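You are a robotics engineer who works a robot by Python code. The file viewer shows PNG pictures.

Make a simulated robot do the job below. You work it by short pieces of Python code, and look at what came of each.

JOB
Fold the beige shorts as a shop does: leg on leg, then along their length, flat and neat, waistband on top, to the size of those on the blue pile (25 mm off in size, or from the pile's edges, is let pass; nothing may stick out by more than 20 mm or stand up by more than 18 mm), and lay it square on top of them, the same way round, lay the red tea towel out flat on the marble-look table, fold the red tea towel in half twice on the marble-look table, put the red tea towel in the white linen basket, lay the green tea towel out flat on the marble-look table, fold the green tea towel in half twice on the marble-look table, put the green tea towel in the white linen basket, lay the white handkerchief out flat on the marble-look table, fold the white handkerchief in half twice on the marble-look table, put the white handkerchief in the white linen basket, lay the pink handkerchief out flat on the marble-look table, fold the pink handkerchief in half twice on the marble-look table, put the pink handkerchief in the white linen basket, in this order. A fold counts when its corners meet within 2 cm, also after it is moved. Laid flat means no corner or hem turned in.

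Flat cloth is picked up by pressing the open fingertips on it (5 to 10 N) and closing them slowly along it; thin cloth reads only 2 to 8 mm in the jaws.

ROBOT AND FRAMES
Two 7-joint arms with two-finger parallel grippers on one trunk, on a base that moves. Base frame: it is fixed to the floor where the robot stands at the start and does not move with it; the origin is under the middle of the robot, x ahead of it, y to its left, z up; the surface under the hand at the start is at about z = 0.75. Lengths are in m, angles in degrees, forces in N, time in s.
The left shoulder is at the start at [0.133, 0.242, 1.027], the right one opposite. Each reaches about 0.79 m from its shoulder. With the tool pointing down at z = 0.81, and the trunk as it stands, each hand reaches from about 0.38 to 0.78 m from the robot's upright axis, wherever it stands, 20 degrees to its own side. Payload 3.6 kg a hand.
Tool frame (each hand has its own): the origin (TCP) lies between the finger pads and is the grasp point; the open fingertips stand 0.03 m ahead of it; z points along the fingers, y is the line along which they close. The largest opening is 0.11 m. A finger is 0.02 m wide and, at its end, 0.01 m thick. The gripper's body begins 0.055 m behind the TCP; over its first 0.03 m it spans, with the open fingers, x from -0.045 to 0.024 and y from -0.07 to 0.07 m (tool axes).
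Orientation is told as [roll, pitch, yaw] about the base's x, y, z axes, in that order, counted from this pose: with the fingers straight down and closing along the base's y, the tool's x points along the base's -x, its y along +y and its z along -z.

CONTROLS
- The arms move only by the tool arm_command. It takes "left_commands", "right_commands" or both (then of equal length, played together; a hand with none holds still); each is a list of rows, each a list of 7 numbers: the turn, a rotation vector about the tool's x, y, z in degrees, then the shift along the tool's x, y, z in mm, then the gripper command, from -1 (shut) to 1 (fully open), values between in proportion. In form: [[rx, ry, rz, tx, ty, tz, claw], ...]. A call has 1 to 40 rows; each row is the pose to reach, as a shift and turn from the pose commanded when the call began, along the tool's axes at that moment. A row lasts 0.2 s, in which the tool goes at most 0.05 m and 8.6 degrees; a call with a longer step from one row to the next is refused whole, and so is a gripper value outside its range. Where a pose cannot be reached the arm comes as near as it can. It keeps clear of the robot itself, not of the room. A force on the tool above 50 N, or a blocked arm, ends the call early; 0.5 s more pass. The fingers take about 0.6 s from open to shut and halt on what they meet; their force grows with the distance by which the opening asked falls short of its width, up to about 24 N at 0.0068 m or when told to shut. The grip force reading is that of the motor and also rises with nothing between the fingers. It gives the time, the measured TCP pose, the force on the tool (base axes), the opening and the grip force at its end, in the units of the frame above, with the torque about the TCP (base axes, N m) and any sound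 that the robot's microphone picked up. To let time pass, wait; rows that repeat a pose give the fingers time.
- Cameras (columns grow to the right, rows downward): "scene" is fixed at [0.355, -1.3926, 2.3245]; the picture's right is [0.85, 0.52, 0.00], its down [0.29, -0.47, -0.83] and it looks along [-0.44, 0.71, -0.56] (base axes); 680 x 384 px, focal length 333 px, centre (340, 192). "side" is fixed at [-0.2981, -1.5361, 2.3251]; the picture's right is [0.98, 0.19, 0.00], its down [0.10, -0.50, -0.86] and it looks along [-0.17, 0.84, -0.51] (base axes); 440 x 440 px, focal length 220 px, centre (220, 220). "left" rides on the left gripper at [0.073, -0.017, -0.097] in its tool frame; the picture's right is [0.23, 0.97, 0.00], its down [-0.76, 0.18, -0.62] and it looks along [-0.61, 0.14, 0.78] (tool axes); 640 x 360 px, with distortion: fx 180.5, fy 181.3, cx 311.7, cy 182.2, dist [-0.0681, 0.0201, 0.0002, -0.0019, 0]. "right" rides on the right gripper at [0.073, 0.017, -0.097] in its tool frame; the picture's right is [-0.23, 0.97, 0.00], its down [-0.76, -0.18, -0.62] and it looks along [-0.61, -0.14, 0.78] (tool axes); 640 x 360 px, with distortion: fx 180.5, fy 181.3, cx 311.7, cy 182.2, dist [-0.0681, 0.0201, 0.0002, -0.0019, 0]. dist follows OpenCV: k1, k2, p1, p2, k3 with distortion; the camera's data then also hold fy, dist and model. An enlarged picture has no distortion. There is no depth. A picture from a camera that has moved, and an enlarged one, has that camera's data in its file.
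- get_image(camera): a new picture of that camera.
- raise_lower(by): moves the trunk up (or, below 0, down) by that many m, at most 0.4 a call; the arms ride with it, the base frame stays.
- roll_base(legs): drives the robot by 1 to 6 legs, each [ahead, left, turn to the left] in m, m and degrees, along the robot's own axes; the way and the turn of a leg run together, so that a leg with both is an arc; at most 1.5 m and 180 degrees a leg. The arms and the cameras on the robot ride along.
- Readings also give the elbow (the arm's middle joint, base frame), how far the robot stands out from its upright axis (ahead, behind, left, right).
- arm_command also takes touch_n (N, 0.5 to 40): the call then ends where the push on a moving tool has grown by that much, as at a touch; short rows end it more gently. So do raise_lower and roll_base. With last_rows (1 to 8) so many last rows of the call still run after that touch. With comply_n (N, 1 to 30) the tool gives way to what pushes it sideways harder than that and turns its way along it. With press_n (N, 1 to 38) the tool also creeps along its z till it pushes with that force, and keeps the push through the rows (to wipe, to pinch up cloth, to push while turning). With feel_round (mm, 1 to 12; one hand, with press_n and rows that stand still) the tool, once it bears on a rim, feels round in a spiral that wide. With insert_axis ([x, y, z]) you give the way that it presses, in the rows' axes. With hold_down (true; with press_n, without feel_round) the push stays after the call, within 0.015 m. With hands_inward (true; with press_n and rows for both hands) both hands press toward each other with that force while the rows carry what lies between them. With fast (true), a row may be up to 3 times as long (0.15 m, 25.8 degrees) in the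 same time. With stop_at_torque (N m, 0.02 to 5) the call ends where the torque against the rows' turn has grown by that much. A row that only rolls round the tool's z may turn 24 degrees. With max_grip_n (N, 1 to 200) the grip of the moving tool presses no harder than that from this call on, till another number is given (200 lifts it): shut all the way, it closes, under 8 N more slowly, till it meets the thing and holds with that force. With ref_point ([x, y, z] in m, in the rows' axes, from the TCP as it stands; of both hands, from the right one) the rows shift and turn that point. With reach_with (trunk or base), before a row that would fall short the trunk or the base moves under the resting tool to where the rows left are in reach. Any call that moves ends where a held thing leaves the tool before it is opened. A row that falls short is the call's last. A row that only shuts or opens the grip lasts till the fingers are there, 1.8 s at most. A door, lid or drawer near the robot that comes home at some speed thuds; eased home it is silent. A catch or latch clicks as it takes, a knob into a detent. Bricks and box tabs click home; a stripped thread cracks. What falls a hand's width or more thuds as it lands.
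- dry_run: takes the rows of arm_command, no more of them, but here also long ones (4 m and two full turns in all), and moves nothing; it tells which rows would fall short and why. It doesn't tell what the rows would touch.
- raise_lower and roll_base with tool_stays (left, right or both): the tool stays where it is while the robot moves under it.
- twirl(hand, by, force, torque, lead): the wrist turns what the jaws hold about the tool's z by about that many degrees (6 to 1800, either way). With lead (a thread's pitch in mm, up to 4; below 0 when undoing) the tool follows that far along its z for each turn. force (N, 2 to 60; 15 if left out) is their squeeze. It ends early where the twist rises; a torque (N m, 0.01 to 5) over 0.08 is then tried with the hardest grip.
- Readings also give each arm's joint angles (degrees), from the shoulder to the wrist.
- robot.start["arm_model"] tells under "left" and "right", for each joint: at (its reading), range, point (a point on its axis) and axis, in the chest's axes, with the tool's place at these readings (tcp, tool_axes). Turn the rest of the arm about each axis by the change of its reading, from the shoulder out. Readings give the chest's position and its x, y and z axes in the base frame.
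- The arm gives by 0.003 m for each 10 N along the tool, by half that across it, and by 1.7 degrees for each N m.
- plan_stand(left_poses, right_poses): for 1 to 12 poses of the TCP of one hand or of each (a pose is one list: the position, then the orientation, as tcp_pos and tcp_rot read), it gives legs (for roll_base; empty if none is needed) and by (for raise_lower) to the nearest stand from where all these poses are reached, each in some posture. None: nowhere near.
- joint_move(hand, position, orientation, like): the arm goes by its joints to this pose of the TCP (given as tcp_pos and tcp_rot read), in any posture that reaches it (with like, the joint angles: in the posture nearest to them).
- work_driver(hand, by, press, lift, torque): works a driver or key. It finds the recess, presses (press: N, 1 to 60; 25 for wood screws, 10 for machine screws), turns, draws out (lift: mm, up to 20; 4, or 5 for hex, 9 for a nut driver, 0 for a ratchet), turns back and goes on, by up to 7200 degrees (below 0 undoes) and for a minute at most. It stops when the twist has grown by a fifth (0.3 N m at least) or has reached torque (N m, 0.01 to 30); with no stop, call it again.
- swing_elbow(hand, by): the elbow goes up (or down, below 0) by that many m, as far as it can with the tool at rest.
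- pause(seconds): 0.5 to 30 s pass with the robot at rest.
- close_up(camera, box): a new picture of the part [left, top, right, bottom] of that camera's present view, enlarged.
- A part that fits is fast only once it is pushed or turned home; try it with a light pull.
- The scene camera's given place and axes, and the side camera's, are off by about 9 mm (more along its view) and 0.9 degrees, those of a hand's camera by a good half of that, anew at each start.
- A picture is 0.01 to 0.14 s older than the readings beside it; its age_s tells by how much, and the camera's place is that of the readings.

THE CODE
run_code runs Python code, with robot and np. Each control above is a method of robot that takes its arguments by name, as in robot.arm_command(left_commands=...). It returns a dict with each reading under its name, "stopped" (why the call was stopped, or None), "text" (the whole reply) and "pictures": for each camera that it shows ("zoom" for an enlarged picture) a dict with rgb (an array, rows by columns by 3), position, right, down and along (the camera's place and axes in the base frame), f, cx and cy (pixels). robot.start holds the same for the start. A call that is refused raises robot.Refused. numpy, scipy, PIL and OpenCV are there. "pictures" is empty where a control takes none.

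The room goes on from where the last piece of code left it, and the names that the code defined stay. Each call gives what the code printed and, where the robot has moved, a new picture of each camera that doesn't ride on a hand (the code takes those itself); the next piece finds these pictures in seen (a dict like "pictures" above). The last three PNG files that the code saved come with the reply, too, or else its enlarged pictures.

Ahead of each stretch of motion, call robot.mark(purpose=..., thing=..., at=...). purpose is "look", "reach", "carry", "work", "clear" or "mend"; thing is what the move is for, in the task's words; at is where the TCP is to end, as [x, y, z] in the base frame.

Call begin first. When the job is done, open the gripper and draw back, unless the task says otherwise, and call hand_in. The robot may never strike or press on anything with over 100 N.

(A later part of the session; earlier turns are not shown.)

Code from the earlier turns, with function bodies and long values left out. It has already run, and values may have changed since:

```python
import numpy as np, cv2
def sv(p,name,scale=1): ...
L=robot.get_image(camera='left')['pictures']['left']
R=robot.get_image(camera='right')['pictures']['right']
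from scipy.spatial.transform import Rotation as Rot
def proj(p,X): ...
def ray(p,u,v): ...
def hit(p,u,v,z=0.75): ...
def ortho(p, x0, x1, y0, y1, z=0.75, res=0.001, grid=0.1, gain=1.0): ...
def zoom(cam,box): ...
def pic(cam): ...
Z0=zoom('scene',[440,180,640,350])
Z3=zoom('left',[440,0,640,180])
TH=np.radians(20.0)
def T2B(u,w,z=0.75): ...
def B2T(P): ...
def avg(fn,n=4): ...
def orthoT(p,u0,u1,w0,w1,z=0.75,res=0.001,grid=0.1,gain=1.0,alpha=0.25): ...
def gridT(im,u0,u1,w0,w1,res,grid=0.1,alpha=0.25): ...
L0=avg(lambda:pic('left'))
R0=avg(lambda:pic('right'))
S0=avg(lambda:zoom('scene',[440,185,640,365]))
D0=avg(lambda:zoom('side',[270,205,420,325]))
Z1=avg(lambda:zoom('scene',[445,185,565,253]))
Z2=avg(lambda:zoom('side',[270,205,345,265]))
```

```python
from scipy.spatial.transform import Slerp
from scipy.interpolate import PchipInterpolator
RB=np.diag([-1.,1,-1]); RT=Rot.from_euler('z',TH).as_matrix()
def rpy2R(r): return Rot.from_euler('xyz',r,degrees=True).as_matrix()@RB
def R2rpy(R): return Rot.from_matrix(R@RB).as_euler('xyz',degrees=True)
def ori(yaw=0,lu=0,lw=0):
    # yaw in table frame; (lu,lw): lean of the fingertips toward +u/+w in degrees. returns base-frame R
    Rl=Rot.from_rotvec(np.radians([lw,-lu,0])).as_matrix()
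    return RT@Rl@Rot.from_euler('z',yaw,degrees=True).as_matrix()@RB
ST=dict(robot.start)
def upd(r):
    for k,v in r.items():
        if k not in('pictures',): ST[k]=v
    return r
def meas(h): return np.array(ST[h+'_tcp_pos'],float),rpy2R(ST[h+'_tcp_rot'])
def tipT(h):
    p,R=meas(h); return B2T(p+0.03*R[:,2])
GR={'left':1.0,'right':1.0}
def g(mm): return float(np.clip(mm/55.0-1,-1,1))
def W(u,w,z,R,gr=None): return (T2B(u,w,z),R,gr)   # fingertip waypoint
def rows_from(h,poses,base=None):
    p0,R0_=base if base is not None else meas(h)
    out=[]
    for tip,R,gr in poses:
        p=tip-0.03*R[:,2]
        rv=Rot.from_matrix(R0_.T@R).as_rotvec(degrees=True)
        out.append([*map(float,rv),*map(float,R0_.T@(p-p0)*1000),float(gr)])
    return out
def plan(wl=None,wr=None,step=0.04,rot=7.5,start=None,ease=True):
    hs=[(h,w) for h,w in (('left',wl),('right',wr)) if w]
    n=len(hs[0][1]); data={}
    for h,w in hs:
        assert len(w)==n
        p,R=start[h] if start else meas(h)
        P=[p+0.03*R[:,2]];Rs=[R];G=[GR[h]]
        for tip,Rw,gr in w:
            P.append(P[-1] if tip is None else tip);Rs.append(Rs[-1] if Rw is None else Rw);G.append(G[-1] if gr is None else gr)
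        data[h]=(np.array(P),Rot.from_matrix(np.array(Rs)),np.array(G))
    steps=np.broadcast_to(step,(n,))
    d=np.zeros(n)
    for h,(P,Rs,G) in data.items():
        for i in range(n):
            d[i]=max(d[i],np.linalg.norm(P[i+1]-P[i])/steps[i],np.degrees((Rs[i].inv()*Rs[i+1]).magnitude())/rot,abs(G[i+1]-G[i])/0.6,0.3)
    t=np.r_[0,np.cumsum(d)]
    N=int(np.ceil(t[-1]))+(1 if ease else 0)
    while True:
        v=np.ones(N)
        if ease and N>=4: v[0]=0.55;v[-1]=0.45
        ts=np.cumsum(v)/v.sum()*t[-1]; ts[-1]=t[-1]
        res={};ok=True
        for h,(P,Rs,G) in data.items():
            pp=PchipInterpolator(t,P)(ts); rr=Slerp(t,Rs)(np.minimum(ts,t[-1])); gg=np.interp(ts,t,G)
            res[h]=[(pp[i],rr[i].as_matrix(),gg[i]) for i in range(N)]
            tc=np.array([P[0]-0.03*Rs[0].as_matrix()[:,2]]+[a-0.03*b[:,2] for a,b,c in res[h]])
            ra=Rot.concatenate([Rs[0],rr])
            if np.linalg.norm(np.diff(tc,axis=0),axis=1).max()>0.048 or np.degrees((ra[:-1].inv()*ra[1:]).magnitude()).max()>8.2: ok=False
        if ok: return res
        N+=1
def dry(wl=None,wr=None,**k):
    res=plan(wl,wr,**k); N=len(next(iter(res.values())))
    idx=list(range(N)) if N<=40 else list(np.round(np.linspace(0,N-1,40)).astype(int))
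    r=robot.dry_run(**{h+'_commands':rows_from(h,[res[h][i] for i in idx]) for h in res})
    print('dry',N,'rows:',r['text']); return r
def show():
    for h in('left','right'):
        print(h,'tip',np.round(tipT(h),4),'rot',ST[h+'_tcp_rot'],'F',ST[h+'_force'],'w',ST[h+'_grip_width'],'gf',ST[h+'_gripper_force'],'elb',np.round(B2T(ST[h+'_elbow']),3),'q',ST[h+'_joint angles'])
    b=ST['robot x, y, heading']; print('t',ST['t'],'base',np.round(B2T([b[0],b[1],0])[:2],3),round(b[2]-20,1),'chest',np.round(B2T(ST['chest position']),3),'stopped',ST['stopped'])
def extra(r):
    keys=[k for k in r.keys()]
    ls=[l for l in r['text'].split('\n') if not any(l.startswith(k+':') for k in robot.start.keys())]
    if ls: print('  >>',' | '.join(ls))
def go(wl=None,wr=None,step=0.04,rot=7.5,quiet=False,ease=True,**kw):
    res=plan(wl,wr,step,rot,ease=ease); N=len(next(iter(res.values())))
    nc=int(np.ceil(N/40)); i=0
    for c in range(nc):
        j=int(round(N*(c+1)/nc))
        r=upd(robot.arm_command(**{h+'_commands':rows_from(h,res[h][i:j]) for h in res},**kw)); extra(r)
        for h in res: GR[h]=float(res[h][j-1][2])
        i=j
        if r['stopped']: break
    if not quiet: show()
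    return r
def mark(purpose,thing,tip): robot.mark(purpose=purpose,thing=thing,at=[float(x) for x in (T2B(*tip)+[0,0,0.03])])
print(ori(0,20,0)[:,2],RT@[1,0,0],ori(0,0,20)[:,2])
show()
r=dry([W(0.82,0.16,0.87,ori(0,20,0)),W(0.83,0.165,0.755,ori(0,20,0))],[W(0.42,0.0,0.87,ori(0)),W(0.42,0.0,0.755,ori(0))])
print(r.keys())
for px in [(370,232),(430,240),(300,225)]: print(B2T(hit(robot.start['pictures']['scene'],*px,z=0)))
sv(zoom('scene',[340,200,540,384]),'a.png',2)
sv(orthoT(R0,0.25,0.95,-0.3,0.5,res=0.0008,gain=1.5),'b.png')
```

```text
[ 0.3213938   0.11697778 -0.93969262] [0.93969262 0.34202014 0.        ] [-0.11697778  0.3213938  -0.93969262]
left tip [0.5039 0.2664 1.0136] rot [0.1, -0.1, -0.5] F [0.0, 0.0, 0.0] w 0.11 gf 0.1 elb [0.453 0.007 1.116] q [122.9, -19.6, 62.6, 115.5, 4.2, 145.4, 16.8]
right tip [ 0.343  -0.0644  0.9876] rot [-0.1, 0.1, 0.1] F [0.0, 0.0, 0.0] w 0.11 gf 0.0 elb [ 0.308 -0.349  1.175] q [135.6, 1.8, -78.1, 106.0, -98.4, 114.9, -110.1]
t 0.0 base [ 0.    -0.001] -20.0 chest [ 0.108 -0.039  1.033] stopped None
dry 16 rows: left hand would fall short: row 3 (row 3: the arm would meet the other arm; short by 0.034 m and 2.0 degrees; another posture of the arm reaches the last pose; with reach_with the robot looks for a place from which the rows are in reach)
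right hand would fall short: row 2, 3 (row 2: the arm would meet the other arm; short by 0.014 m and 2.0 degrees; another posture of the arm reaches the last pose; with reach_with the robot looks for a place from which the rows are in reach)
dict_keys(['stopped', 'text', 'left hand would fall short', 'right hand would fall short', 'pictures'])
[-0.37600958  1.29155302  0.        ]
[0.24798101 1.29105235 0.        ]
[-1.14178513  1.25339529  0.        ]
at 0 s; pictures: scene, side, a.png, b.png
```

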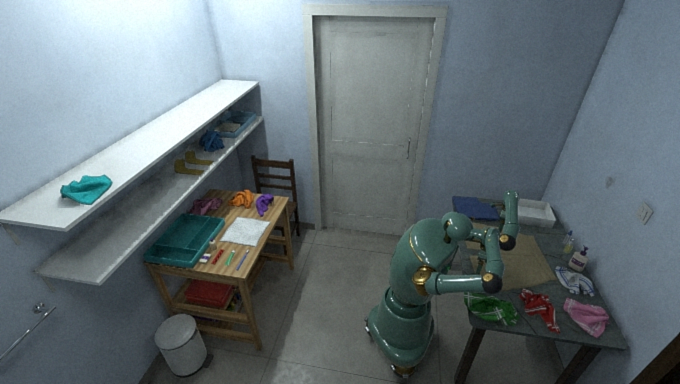

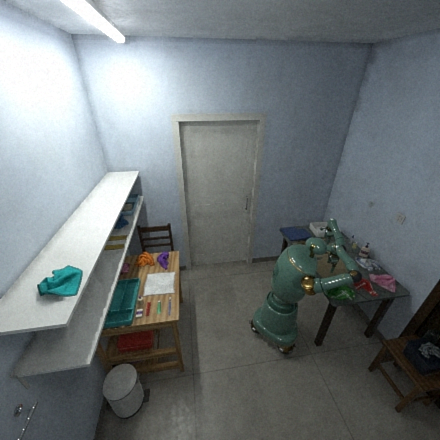

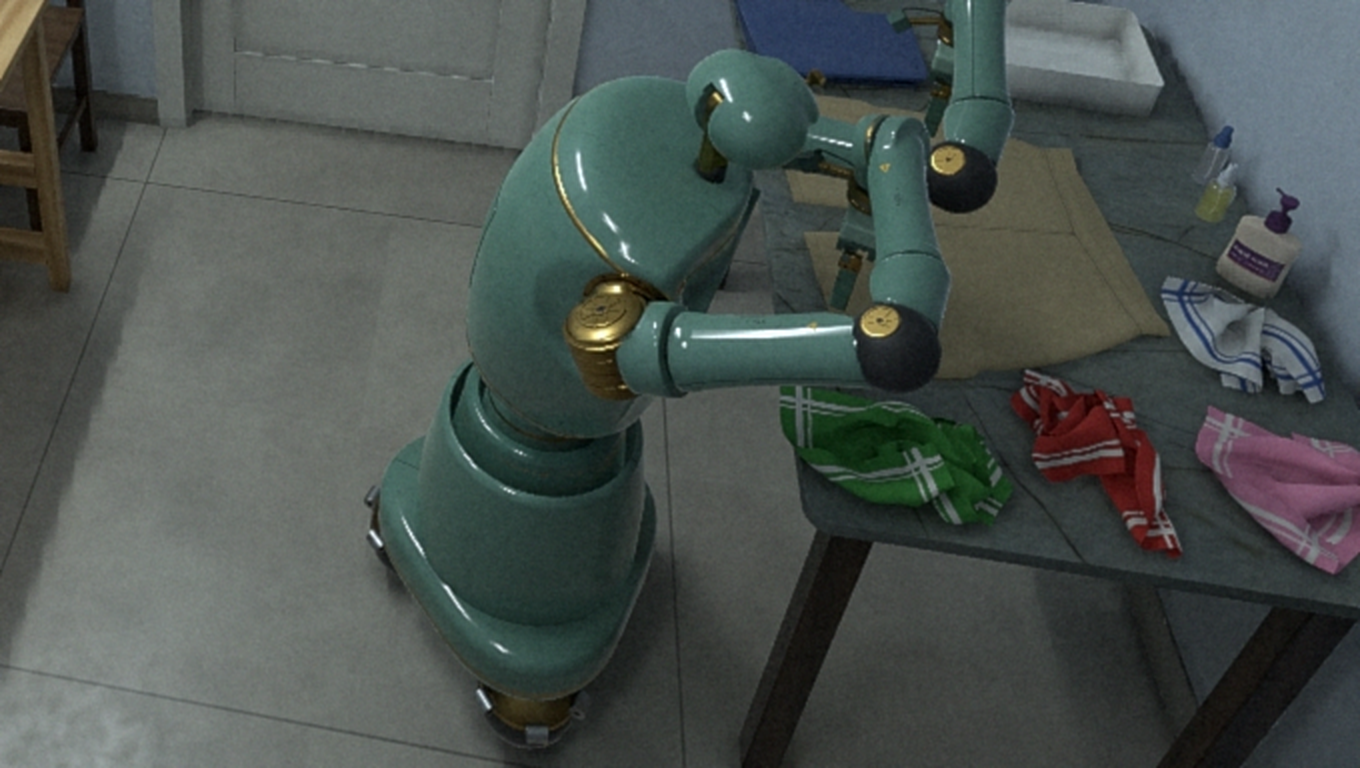

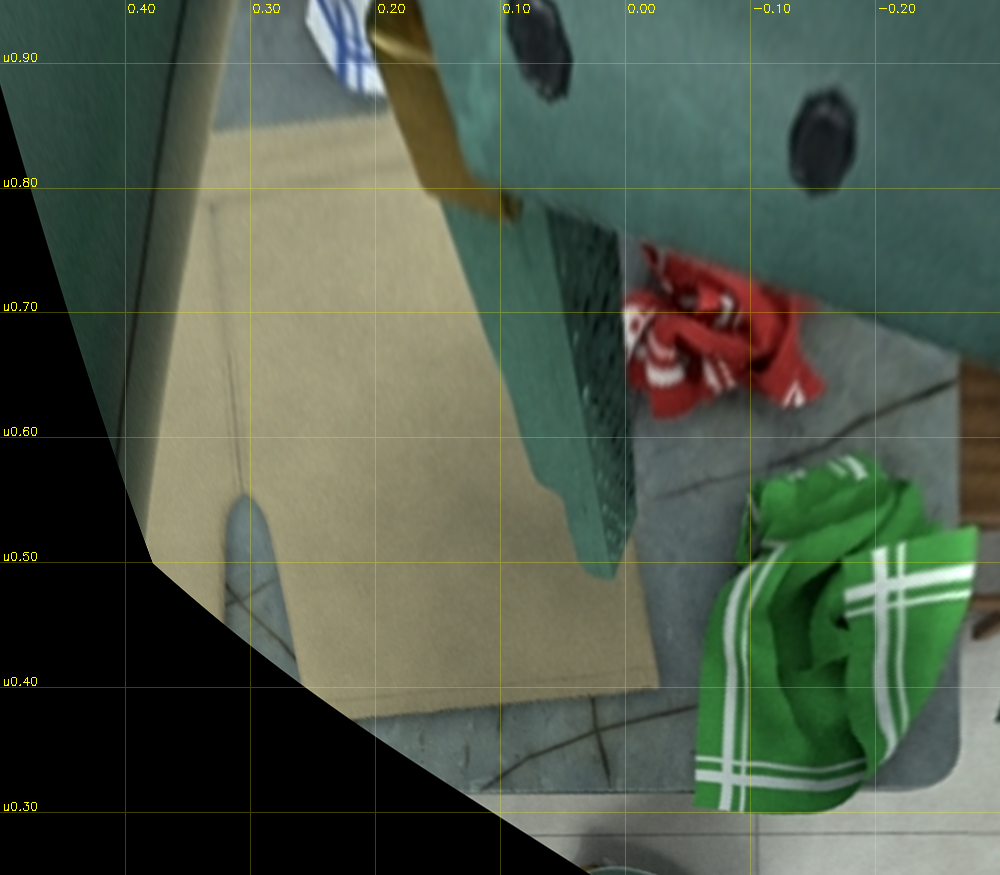

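```python
from scipy.optimize import least_squares
AM=robot.start['arm_model']
print(np.array(AM['right']['tool_axes']))
def chest(): return np.array(ST['chest position']),np.array(ST['chest axes']).T
def fk(h,q,ch=None):
    m=AM[h]; R=np.eye(3); t=np.zeros(3); pts=[]
    for i in range(7):
        a=np.array(m['axis'][i]);a=a/np.linalg.norm(a); p=np.array(m['point'][i])
        pts.append(R@p+t)
        Ri=Rot.from_rotvec(a*np.radians(q[i]-m['at'][i])).as_matrix()
        t=t+R@(p-Ri@p); R=R@Ri
    tcp=R@np.array(m['tcp'])+t; Rt=R@np.array(m['tool_axes']).T
    cp,cR=ch if ch is not None else chest()
    return cR@tcp+cp,cR@Rt,np.array([cR@p+cp for p in pts])
for h in('left','right'):
    p,R,pts=fk(h,ST[h+'_joint angles']); print(p,R2rpy(R),np.round(pts,3))
def ik(h,tip,R,q0,ch=None,elb=None):
    lo,hi=np.array(AM[h]['range']).T; p=tip-0.03*R[:,2]
    def f(q):
        a,b,pts=fk(h,q,ch)
        e=np.r_[(a-p)*100,Rot.from_matrix(b@R.T).as_rotvec()*20]
        return np.r_[e,(q-q0)*0.0003] if elb is None else np.r_[e,(pts[3]-elb)*0.3]
    s=least_squares(f,np.clip(q0,lo+1.1,hi-1.1),bounds=(lo+1,hi-1)); a,b,pts=fk(h,s.x,ch)
    return s.x,np.linalg.norm(a-p),np.degrees(Rot.from_matrix(b@R.T).magnitude()),pts
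rng=np.random.default_rng(0)
def sols(h,tip,R,n=25,ch=None):
    lo,hi=np.array(AM[h]['range']).T; out=[]
    for i in range(n):
        q,e,er,pts=ik(h,tip,R,rng.uniform(lo,hi),ch)
        if e<0.002 and er<1: out.append((q,pts))
    out.sort(key=lambda s:s[0][2])
    for q,pts in out: print(np.round(q),'elb',np.round(B2T(pts[3]),2))
print('left'); sols('left',T2B(0.82,0.16,0.85),ori(0,20,0))
print('right'); sols('right',T2B(0.42,0.0,0.85),ori(0,0,0))
```

```text
[[-0.9486 -0.0019 -0.3164]
 [-0.0014  1.     -0.0017]
 [ 0.3164 -0.0012 -0.9486]]
[0.38165486 0.42250985 1.04427067] [ 0.13003349 -0.20006944 -0.49829223] [[0.133 0.174 1.027]
 [0.133 0.242 1.027]
 [0.218 0.21  1.049]
 [0.423 0.161 1.116]
 [0.427 0.246 1.162]
 [0.381 0.422 1.234]
 [0.381 0.422 1.179]]
[0.34375573 0.05689792 1.01799201] [-0.10207641  0.06229366  0.08072005] [[ 0.133 -0.174  1.027]
 [ 0.133 -0.242  1.027]
 [ 0.216 -0.245  1.07 ]
 [ 0.409 -0.223  1.175]
 [ 0.404 -0.129  1.195]
 [ 0.344  0.057  1.208]
 [ 0.344  0.057  1.153]]
left
[ 125.   47. -115.   65. -109.   79. -165.] elb [0.49 0.3  1.08]
[ 110.   49.  -88.   65. -130.   93. -171.] elb [0.5  0.31 1.04]
[  91.   43.  -49.   65.   91. -113.   67.] elb [0.5  0.29 0.97]
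[  79.   22.   -2.   65.   62. -135.   60.] elb [0.5  0.2  0.91]
[ -39.  146.   24.   65.  -69.   58. -165.] elb [0.49 0.25 1.15]
[ -39.  146.   24.   65.  -69.   58. -165.] elb [0.49 0.25 1.15]
[ 83.   5.  26.  65. 110. 132. 122.] elb [0.49 0.12 0.92]
[ 85.   2.  33.  65. 105. 129. 120.] elb [0.49 0.1  0.92]
[  86.   -0.   36.   65.   12. -127.   29.] elb [0.49 0.1  0.93]
[ -46.  138.   46.   65.  -92.   69. -163.] elb [0.49 0.29 1.11]
[102. -12.  72.  65.  81. 102. 118.] elb [0.49 0.04 1.  ]
[-65. 131.  84.  65. 109. -89.  64.] elb [0.49 0.31 1.05]
[126. -10. 116.  65. -86. -71. -12.] elb [0.48 0.05 1.11]
[133.  -5. 132.  65.  42.  60. 137.] elb [0.48 0.08 1.14]
[ 138.    1.  146.   65. -127.  -52.   -5.] elb [0.48 0.11 1.16]
[138.   1. 146.  65.  26.  52. 147.] elb [0.48 0.11 1.16]
right
[ 150.  -20. -116.   89.  156.  -68.   84.] elb [ 0.3  -0.22  1.2 ]
[126. -13. -97.  89. 136. -95. 109.] elb [ 0.34 -0.28  1.11]
[ 120.  -13.  -92.   89.  134. -103.  114.] elb [ 0.35 -0.28  1.09]
[ 114.  -13.  -87.   89.  132. -113.  120.] elb [ 0.35 -0.28  1.06]
[ 111.  -13.  -84.   89.  132. -117.  122.] elb [ 0.36 -0.28  1.04]
at 0 s; pictures: none, as the robot has not moved
```

```python
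A=avg(lambda:zoom('scene',[350,290,530,384])); sv(A['rgb']*1.6//1 if False else np.clip(A['rgb']*1.6,0,255),'a.png',2)
B=avg(lambda:zoom('side',[240,220,410,370])); sv(np.clip(B['rgb']*1.6,0,255),'b.png',2)
print(A['rgb'].shape,B['rgb'].shape)
sv(np.hstack([orthoT(avg(lambda:pic('side')),-0.8,1.3,-1.2,1.4,z=0,res=0.004,gain=1.6,grid=0.2),orthoT(avg(lambda:pic('scene')),-0.8,1.3,-1.2,1.4,z=0,res=0.004,gain=1.6,grid=0.2)]),'c.png')
```

```text
(384, 680, 3) (440, 440, 3)
at 0 s; pictures: a.png, b.png, c.png
```

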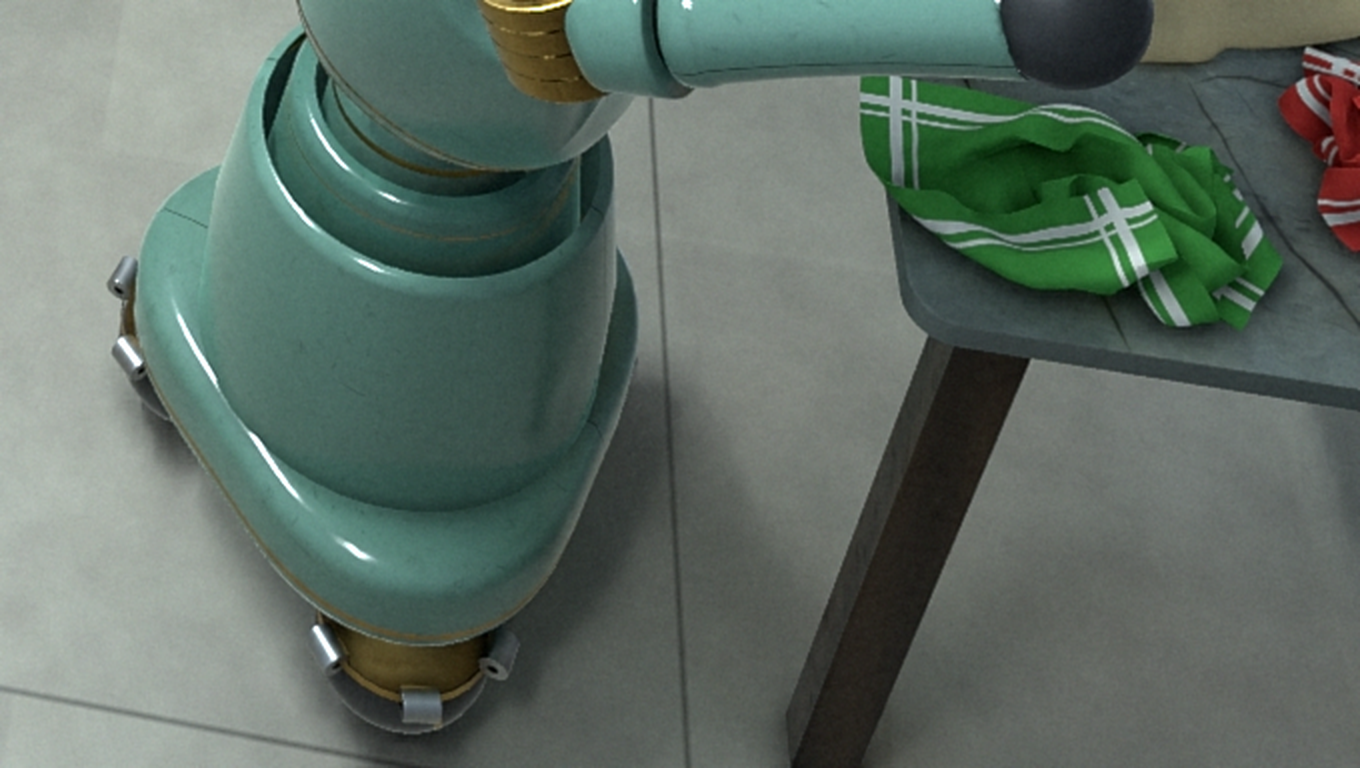

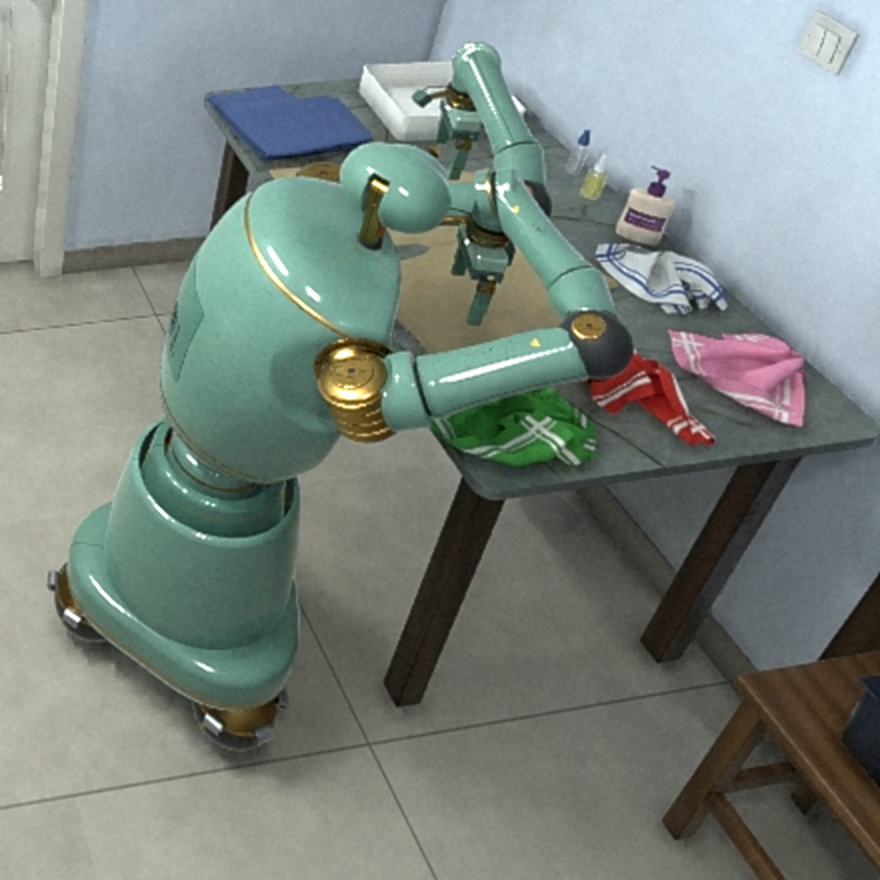

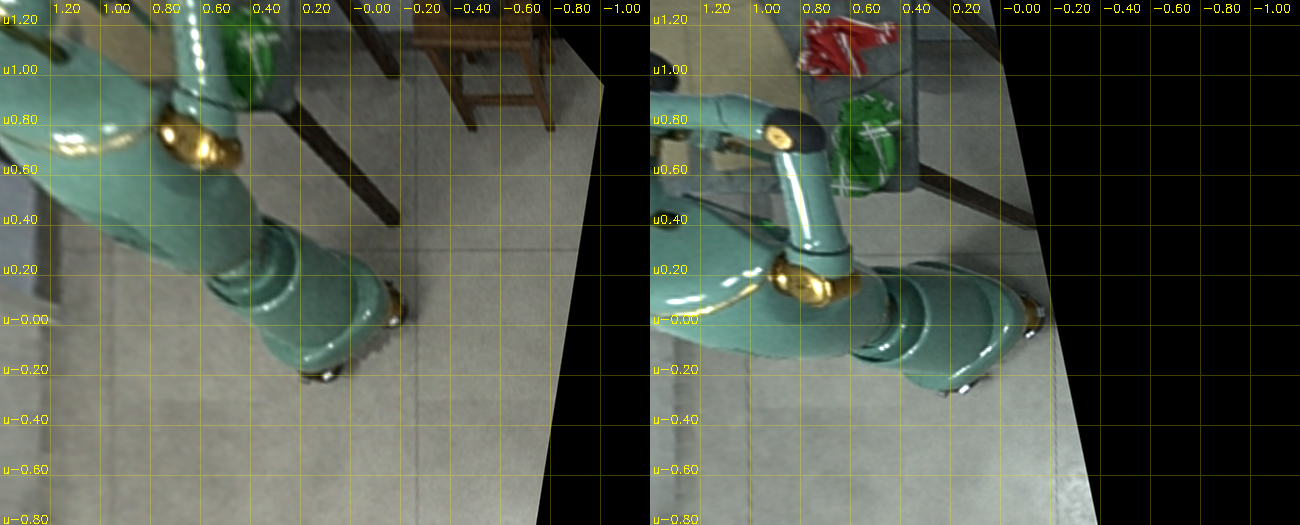

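```python
def baseT():
    b=ST['robot x, y, heading']; p=B2T([b[0],b[1],0]); return np.array([p[0],p[1],b[2]-20])
def leg_to(u,w,phi,frm=None):
    b=baseT() if frm is None else np.array(frm); a=np.radians(b[2]); th=np.radians(phi-b[2])
    d=np.array([u-b[0],w-b[1]]); d=np.array([[np.cos(a),np.sin(a)],[-np.sin(a),np.cos(a)]])@d
    if abs(th)>1e-4:
        V=np.array([[np.sin(th),-(1-np.cos(th))],[1-np.cos(th),np.sin(th)]])/th; d=np.linalg.solve(V,d)
    return [float(d[0]),float(d[1]),float(np.degrees(th))]
def drive(u,w,phi,**kw):
    r=upd(robot.roll_base(legs=[leg_to(u,w,phi)],**kw)); extra(r); show(); return r
mark('reach','beige shorts',(0.36,0.585,0.76))
r=drive(0.07,0.80,-40)
L1=avg(lambda:pic('left'));R1=avg(lambda:pic('right'))
S1=avg(lambda:zoom('scene',[440,185,640,365])); D1=avg(lambda:zoom('side',[270,205,420,325]))
sv(orthoT(S1,0.2,1.2,-0.35,1.25,res=0.00125,gain=1.5),'a.png')
sv(orthoT(L1,0.2,1.2,-0.35,1.25,res=0.00125,gain=1.5),'b.png')
sv(orthoT(R1,0.2,1.2,-0.35,1.25,res=0.00125,gain=1.5),'c.png')
```

```text
left tip [0.6271 0.9034 1.0139] rot [0.1, -0.1, -19.4] F [0.0, 0.0, 0.0] w 0.11 gf 0.0 elb [0.495 0.675 1.116] q [122.9, -19.6, 62.7, 115.4, 4.2, 145.4, 16.8]
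right tip [0.3682 0.6425 0.9879] rot [-0.1, 0.1, -18.8] F [-0.1, -0.1, -0.1] w 0.11 gf 0.1 elb [0.242 0.385 1.175] q [135.6, 1.8, -78.1, 105.9, -98.4, 114.9, -110.2]
t 5.5 base [0.065 0.817] -39.1 chest [0.153 0.742 1.034] stopped None
at 5 s; pictures: scene, side, a.png, b.png, c.png
```

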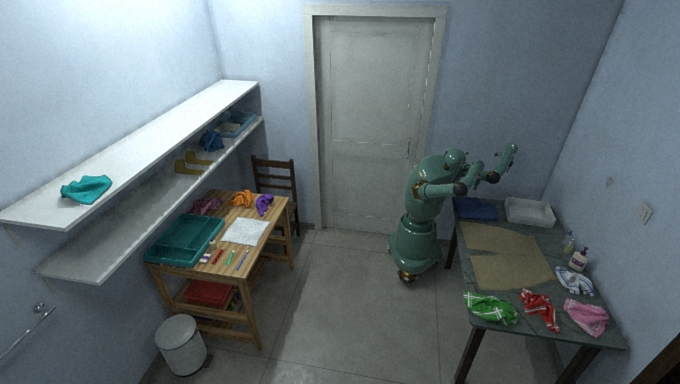

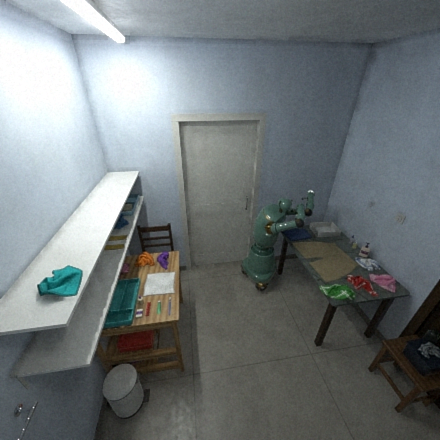

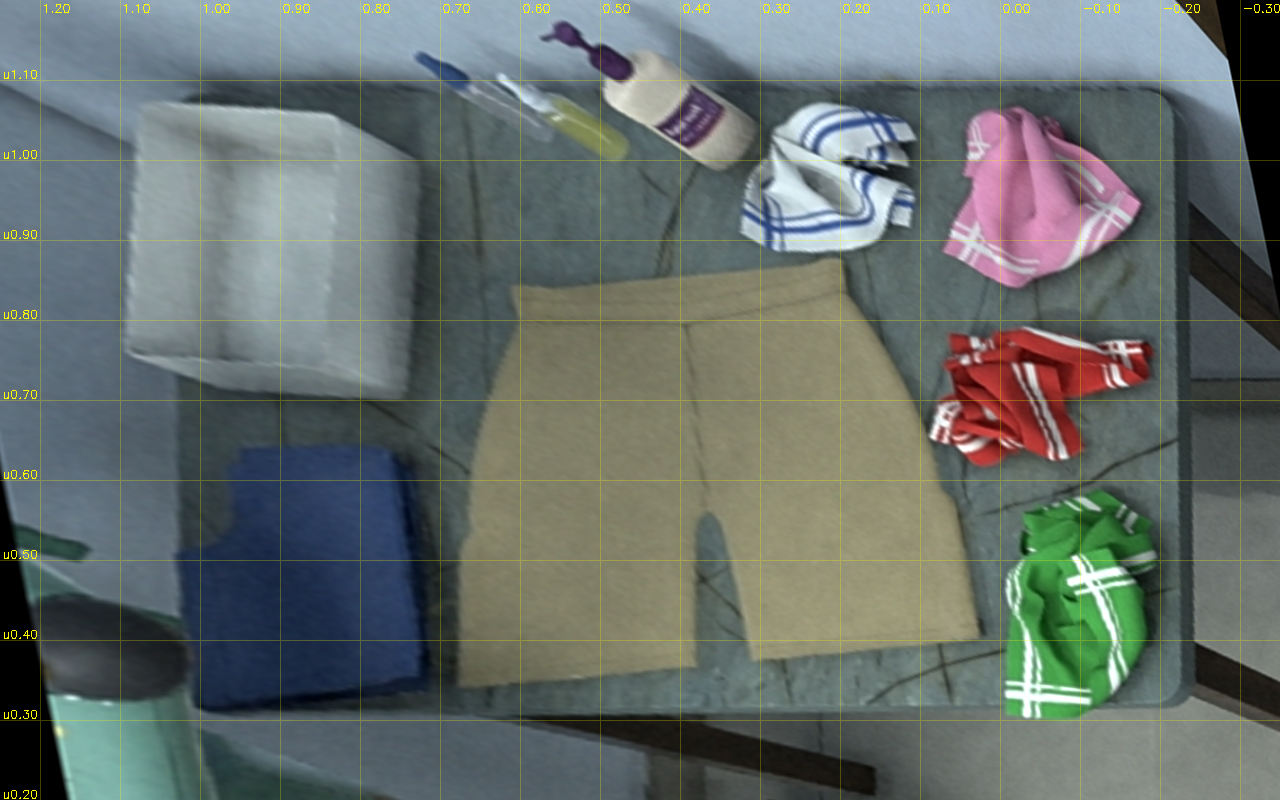

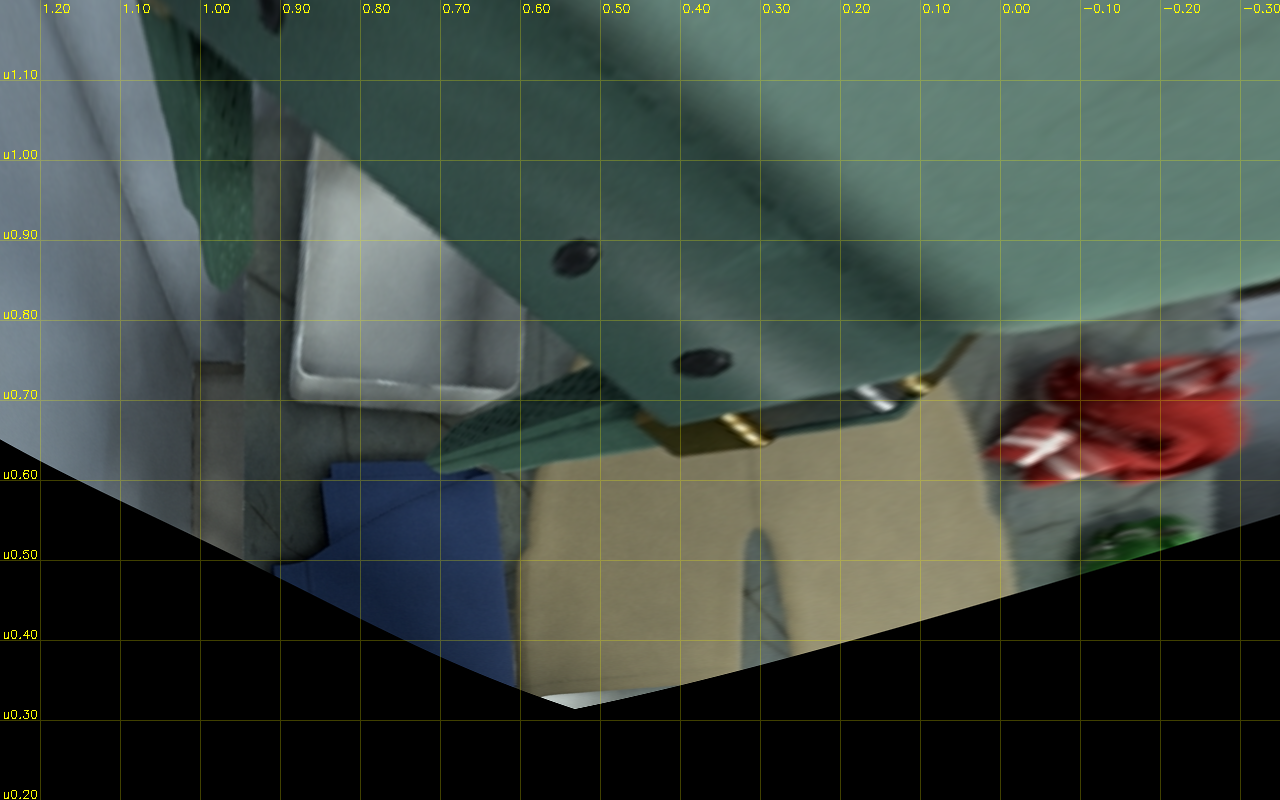

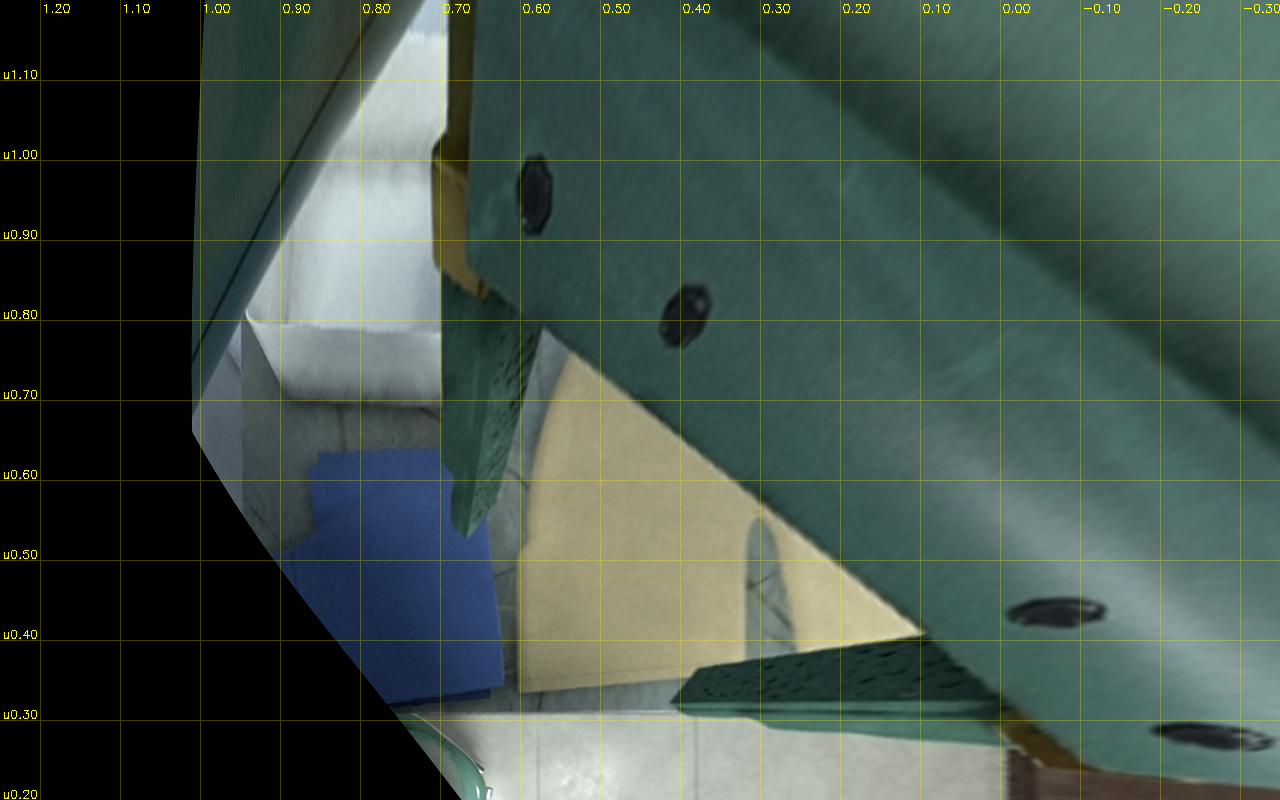

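```python
def px2T(c,r): return np.array([1.2-0.00125*r,1.25-0.00125*c])
feat={'crotch':(710,513),'X':(712,590),'LHo':(458,686),'LHi':(696,666),'RHi':(751,660),'RHo':(980,637),'WL':(513,286),'WR':(842,259),'seam':(686,324),'X2':(944,661),'nL':(463,542),'nR':(950,500),'ce':(1178,440)}
fz={k:(0.0 if k in('X','X2','ce') else 0.002) for k in feat}
guess={'L0':{'crotch':px2T(762,516),'X':px2T(760,588),'RHi':px2T(800,662),'RHo':px2T(1025,644),'seam':px2T(746,333),'nL':px2T(527,548),'ce':px2T(1214,448)},
'R0':{k:np.array([0.95-0.0008*v[1],0.5-0.0008*v[0]]) for k,v in {'crotch':(245,495),'X':(240,598),'RHo':(659,686),'seam':(213,205),'X2':(596,727),'ce':(958,382)}.items()},
'L1':{'crotch':px2T(757,528),'X':px2T(757,599),'nL':px2T(523,556)},
'R1':{'crotch':px2T(759,517),'X':px2T(760,585),'LHo':px2T(519,692),'nL':px2T(521,549)}}
guess['D1']={k:px2T(*v)+[0.008,-0.052] for k,v in feat.items()}
S1b=avg(lambda:zoom('scene',[450,215,610,335]),6); D1b=avg(lambda:zoom('side',[290,230,390,310]),6)
views={'S1':S1b,'L0':L0,'R0':R0,'L1':L1,'R1':R1,'D1':D1b}
def patch(p,c,half,res=0.0005):
    im=orthoT(p,c[0]-half,c[0]+half,c[1]-half,c[1]+half,res=res,grid=0,gain=1.4).astype(np.float32)
    return im
def bp(im):
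    x=np.log(im[...,0]+im[...,1]*0.5+5); return cv2.GaussianBlur(x,(0,0),3)-cv2.GaussianBlur(x,(0,0),14)
obs=[];rowsim=[]
for k,v in feat.items():
    c=px2T(*v); t=patch(S1b,c,0.03); obs.append(('S1',k,proj(S1b,T2B(*c)))); ims=[t]
    for vn in ['L0','R0','L1','R1','D1']:
        if k in guess[vn]:
            c2=guess[vn][k]; s=patch(views[vn],c2,0.05)
            m=cv2.matchTemplate(bp(s),bp(t)[20:-20,20:-20],cv2.TM_CCOEFF_NORMED)
            mm=m[30:-30,30:-30]; j,i=np.unravel_index(mm.argmax(),mm.shape); j+=30;i+=30
            c3=c2-0.0005*np.array([j-60,i-60]); 
            if mm.max()>0.5: obs.append((vn,k,proj(views[vn],T2B(*c3))))
            print(k,vn,np.round(c3,4),round(float(mm.max()),2),end=' | '); ims.append(patch(views[vn],c3,0.03))
        else: ims.append(np.zeros_like(t))
    print()
    for im in ims: cv2.drawMarker(im,(60,60),(255,0,0),0,8)
    rowsim.append(np.vstack(ims))
sv(np.hstack(rowsim),'a.png')
```

```text
crotch L0 [0.5525 0.297 ] 0.96 | crotch R0 [0.5535 0.303 ] 0.95 | crotch L1 [0.5375 0.3007] 0.91 | crotch R1 [0.5492 0.2992] 0.55 | crotch D1 [0.5748 0.3065] 0.97 | 
X L0 [0.459  0.2985] 0.94 | X R0 [0.4861 0.3015] 0.46 | X L1 [0.4427 0.3037] 0.72 | X R1 [0.4542 0.3   ] 0.8 | X D1 [0.4785 0.305 ] 0.97 | 
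LHo R1 [0.334  0.6017] 0.76 | LHo D1 [0.3355 0.6255] 0.4 | 
LHi D1 [0.385  0.3255] 0.95 | 
RHi L0 [0.3645 0.25  ] 0.49 | RHi D1 [0.392  0.2578] 0.97 | 
RHo L0 [ 0.398  -0.0312] 0.68 | RHo R0 [ 0.4012 -0.0277] 0.84 | RHo D1 [ 0.4178 -0.024 ] 0.96 | 
WL D1 [0.864  0.5442] 0.92 | 
WR D1 [0.8892 0.14  ] 0.94 | 
seam L0 [0.7842 0.319 ] 0.88 | seam R0 [0.786  0.3301] 0.39 | seam D1 [0.81  0.333] 0.93 | 
X2 R0 [0.3704 0.0212] 0.99 | X2 D1 [0.3877 0.021 ] 0.98 | 
nL L0 [0.521  0.5917] 0.96 | nL L1 [0.506  0.5987] 0.81 | nL R1 [0.5127 0.5992] 0.89 | nL D1 [0.542  0.6082] 0.92 | 
nR D1 [0.589  0.0115] 0.96 | 
ce L0 [ 0.655  -0.2695] 0.61 | ce R0 [ 0.6444 -0.2674] 0.58 | ce D1 [ 0.6605 -0.2705] 0.69 |
at 5 s; pictures: a.png
```

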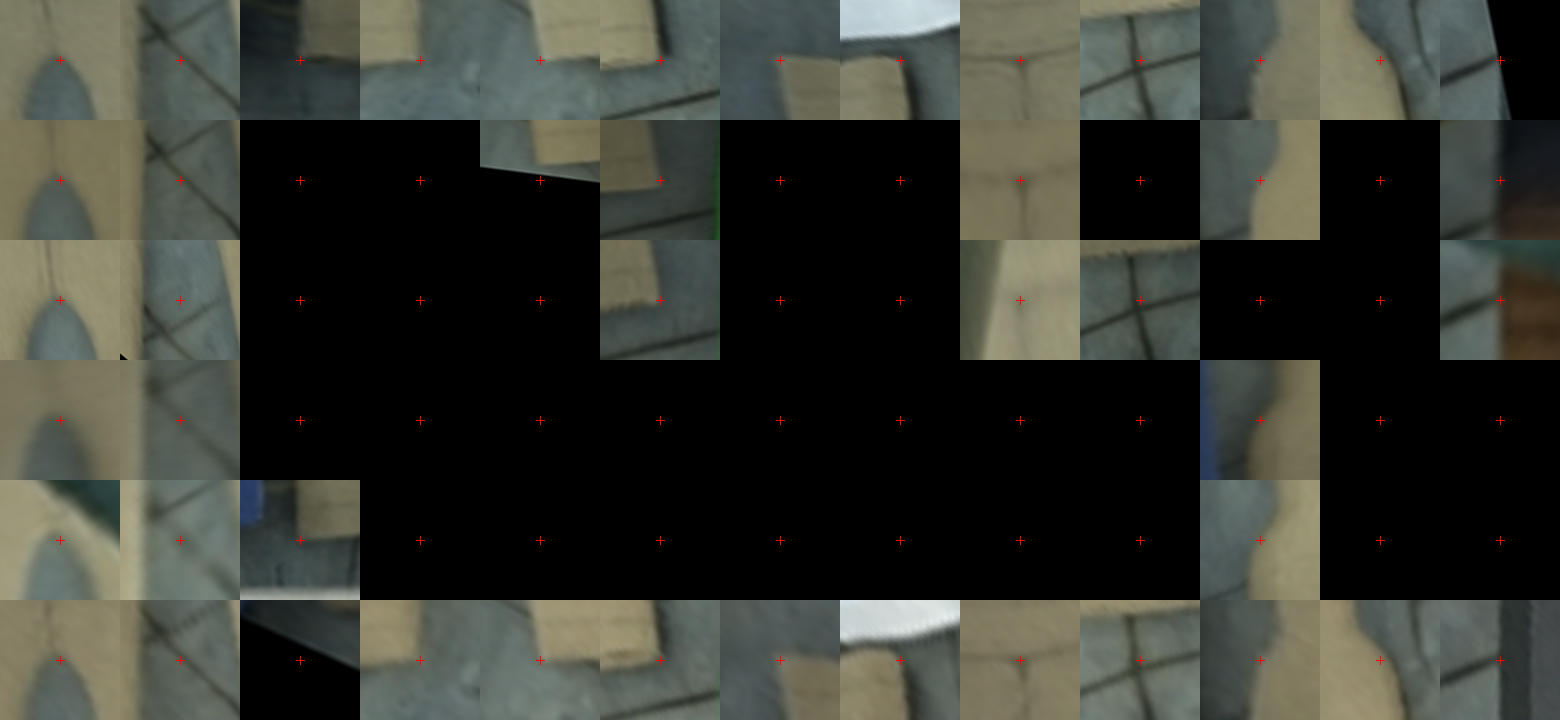

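```python
obs=[o for o in obs if (o[0],o[1]) not in(('D1','LHo'),('L0','RHi'),('L0','ce'))]
camof={'S1':'scene','D1':'side','L0':'left','L1':'left','R0':'right','R1':'right'}
def adj(p,d,off=None):
    M=np.array([p['right'],p['down'],p['along']]).T; U_,_,V_=np.linalg.svd(M); M=U_@V_
    M2=M@Rot.from_rotvec(np.radians(d[:3])).as_matrix(); q=dict(p)
    q['right'],q['down'],q['along']=M2.T; q['position']=np.asarray(p['position'])+M@np.asarray(d[3:6])*0.001+(0 if off is None else off*0.001)
    return q
cams=['scene','side','left','right']
def bundle(obs,views,camof,zsig=4.0,z0=0.0):
    fk_=sorted({o[1] for o in obs}); hv=[v for v in views if camof[v] in('left','right')]
    x0=np.zeros(24+1+3*len(hv)+2*len(fk_))
    for i,k in enumerate(fk_):
        o=[o for o in obs if o[1]==k][-1]; x0[25+3*len(hv)+2*i:25+3*len(hv)+2*i+2]=B2T(hit(views[o[0]],*o[2]))[:2]*1000
    def unpack(x):
        C={c:x[6*i:6*i+6] for i,c in enumerate(cams)}; O={v:x[25+3*i:28+3*i] for i,v in enumerate(hv)}
        P={k:x[25+3*len(hv)+2*i:25+3*len(hv)+2*i+2]/1000 for i,k in enumerate(fk_)}
        return C,x[24],O,P
    def f(x):
        C,dz,O,P=unpack(x); V={v:adj(views[v],C[camof[v]],O.get(v)) for v in views}; r=[]
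        for v,k,uv in obs: r+=list((B2T(hit(V[v],*uv,z=0.75+dz/1000+fz.get(k,0)))[:2]-P[k])*1000/1.3)
        for c in cams:
            s=1 if c in('scene','side') else 0.55
            r+=list(C[c][:3]/(0.7*s))+list(C[c][3:]/(np.array([6,6,12])*s))
        r.append((dz-z0)/zsig)
        for v in hv: r+=list(O[v]/2.0)
        return np.array(r)
    s=least_squares(f,x0,loss='soft_l1',f_scale=2); C,dz,O,P=unpack(s.x)
    print({c:np.round(C[c],2) for c in C},'dz',dz,{v:np.round(O[v],1) for v in O}); rr=f(s.x)[:2*len(obs)]*1.3; print('rms',rr.std(),'max',abs(rr).max())
    return C,dz,O,P
CAL,dz,O,P=bundle(obs,views,camof)
print({k:np.round(v,3) for k,v in P.items()})
def cpic(cam,n=3): return adj(avg(lambda:pic(cam),n),CAL[cam])
def czoom(cam,box,n=3): return adj(avg(lambda:zoom(cam,box),n),CAL[cam])
def boxfor(cam,u0,u1,w0,w1,z0=0.75,z1=0.78):
    p=adj(robot.start['pictures'][cam],CAL[cam]); uv=np.array([proj(p,T2B(u,w,z)) for u in(u0,u1) for w in(w0,w1) for z in(z0,z1)])
    H,Wd=p['rgb'].shape[:2]
    return [int(max(0,uv[:,0].min()-1)),int(max(0,uv[:,1].min()-1)),int(min(Wd,uv[:,0].max()+2)),int(min(H,uv[:,1].max()+2))]
def top(cam,u0,u1,w0,w1,z=0.752,res=0.0008,gain=1.5,grid=0.05,n=3,alpha=0.18):
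    p=czoom(cam,boxfor(cam,u0,u1,w0,w1),n) if cam in('scene','side') else cpic(cam,n)
    return orthoT(p,u0,u1,w0,w1,z=z,res=res,gain=gain,grid=grid,alpha=alpha)
sv(top('scene',0.28,0.95,-0.1,0.7,res=0.0007),'a.png')
zs=0.772
ims=[orthoT(adj(views[v],CAL[camof[v]],O.get(v)),0.29,0.69,0.58,0.96,z=zs,res=0.0008,gain=2.3,grid=0.05,alpha=0.12) for v in('L0','L1','R1')]+[top('scene',0.29,0.69,0.58,0.96,z=zs,gain=2.3,n=8),top('side',0.29,0.69,0.58,0.96,z=zs,gain=2.3,n=8),orthoT(adj(Z2,CAL['side']),0.29,0.69,0.58,0.96,z=zs,res=0.0008,gain=2.3,grid=0.05,alpha=0.12)]
sv(np.vstack([np.hstack(ims[:3]),np.hstack(ims[3:])]),'b.png')
```

```text
{'scene': array([-0.89,  0.03,  0.18, -3.26, -0.16, -6.79]), 'side': array([-0.29, -0.51, -0.27,  4.81, -1.11,  4.49]), 'left': array([-0.19,  0.85, -0.55,  1.39,  0.16, -3.52]), 'right': array([-0.1 ,  0.15, -0.02,  0.78, -1.26,  0.62])} dz -0.4367748154606898 {'L0': array([-2.1,  0. , -0.6]), 'R0': array([-0.8, -0.4, -0.1]), 'L1': array([ 1.9, -0.1,  0.9]), 'R1': array([ 0.8,  0.6, -0.2])}
rms 0.5939056769331722 max 2.255206710950697
{'LHi': array([0.362, 0.32 ]), 'LHo': array([0.337, 0.605]), 'RHi': array([0.37 , 0.253]), 'RHo': array([ 0.4  , -0.026]), 'WL': array([0.831, 0.54 ]), 'WR': array([0.865, 0.142]), 'X': array([0.457, 0.303]), 'X2': array([0.37 , 0.021]), 'ce': array([ 0.645, -0.265]), 'crotch': array([0.551, 0.303]), 'nL': array([0.514, 0.6  ]), 'nR': array([0.569, 0.011]), 'seam': array([0.783, 0.331])}
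at 5 s; pictures: a.png, b.png
```

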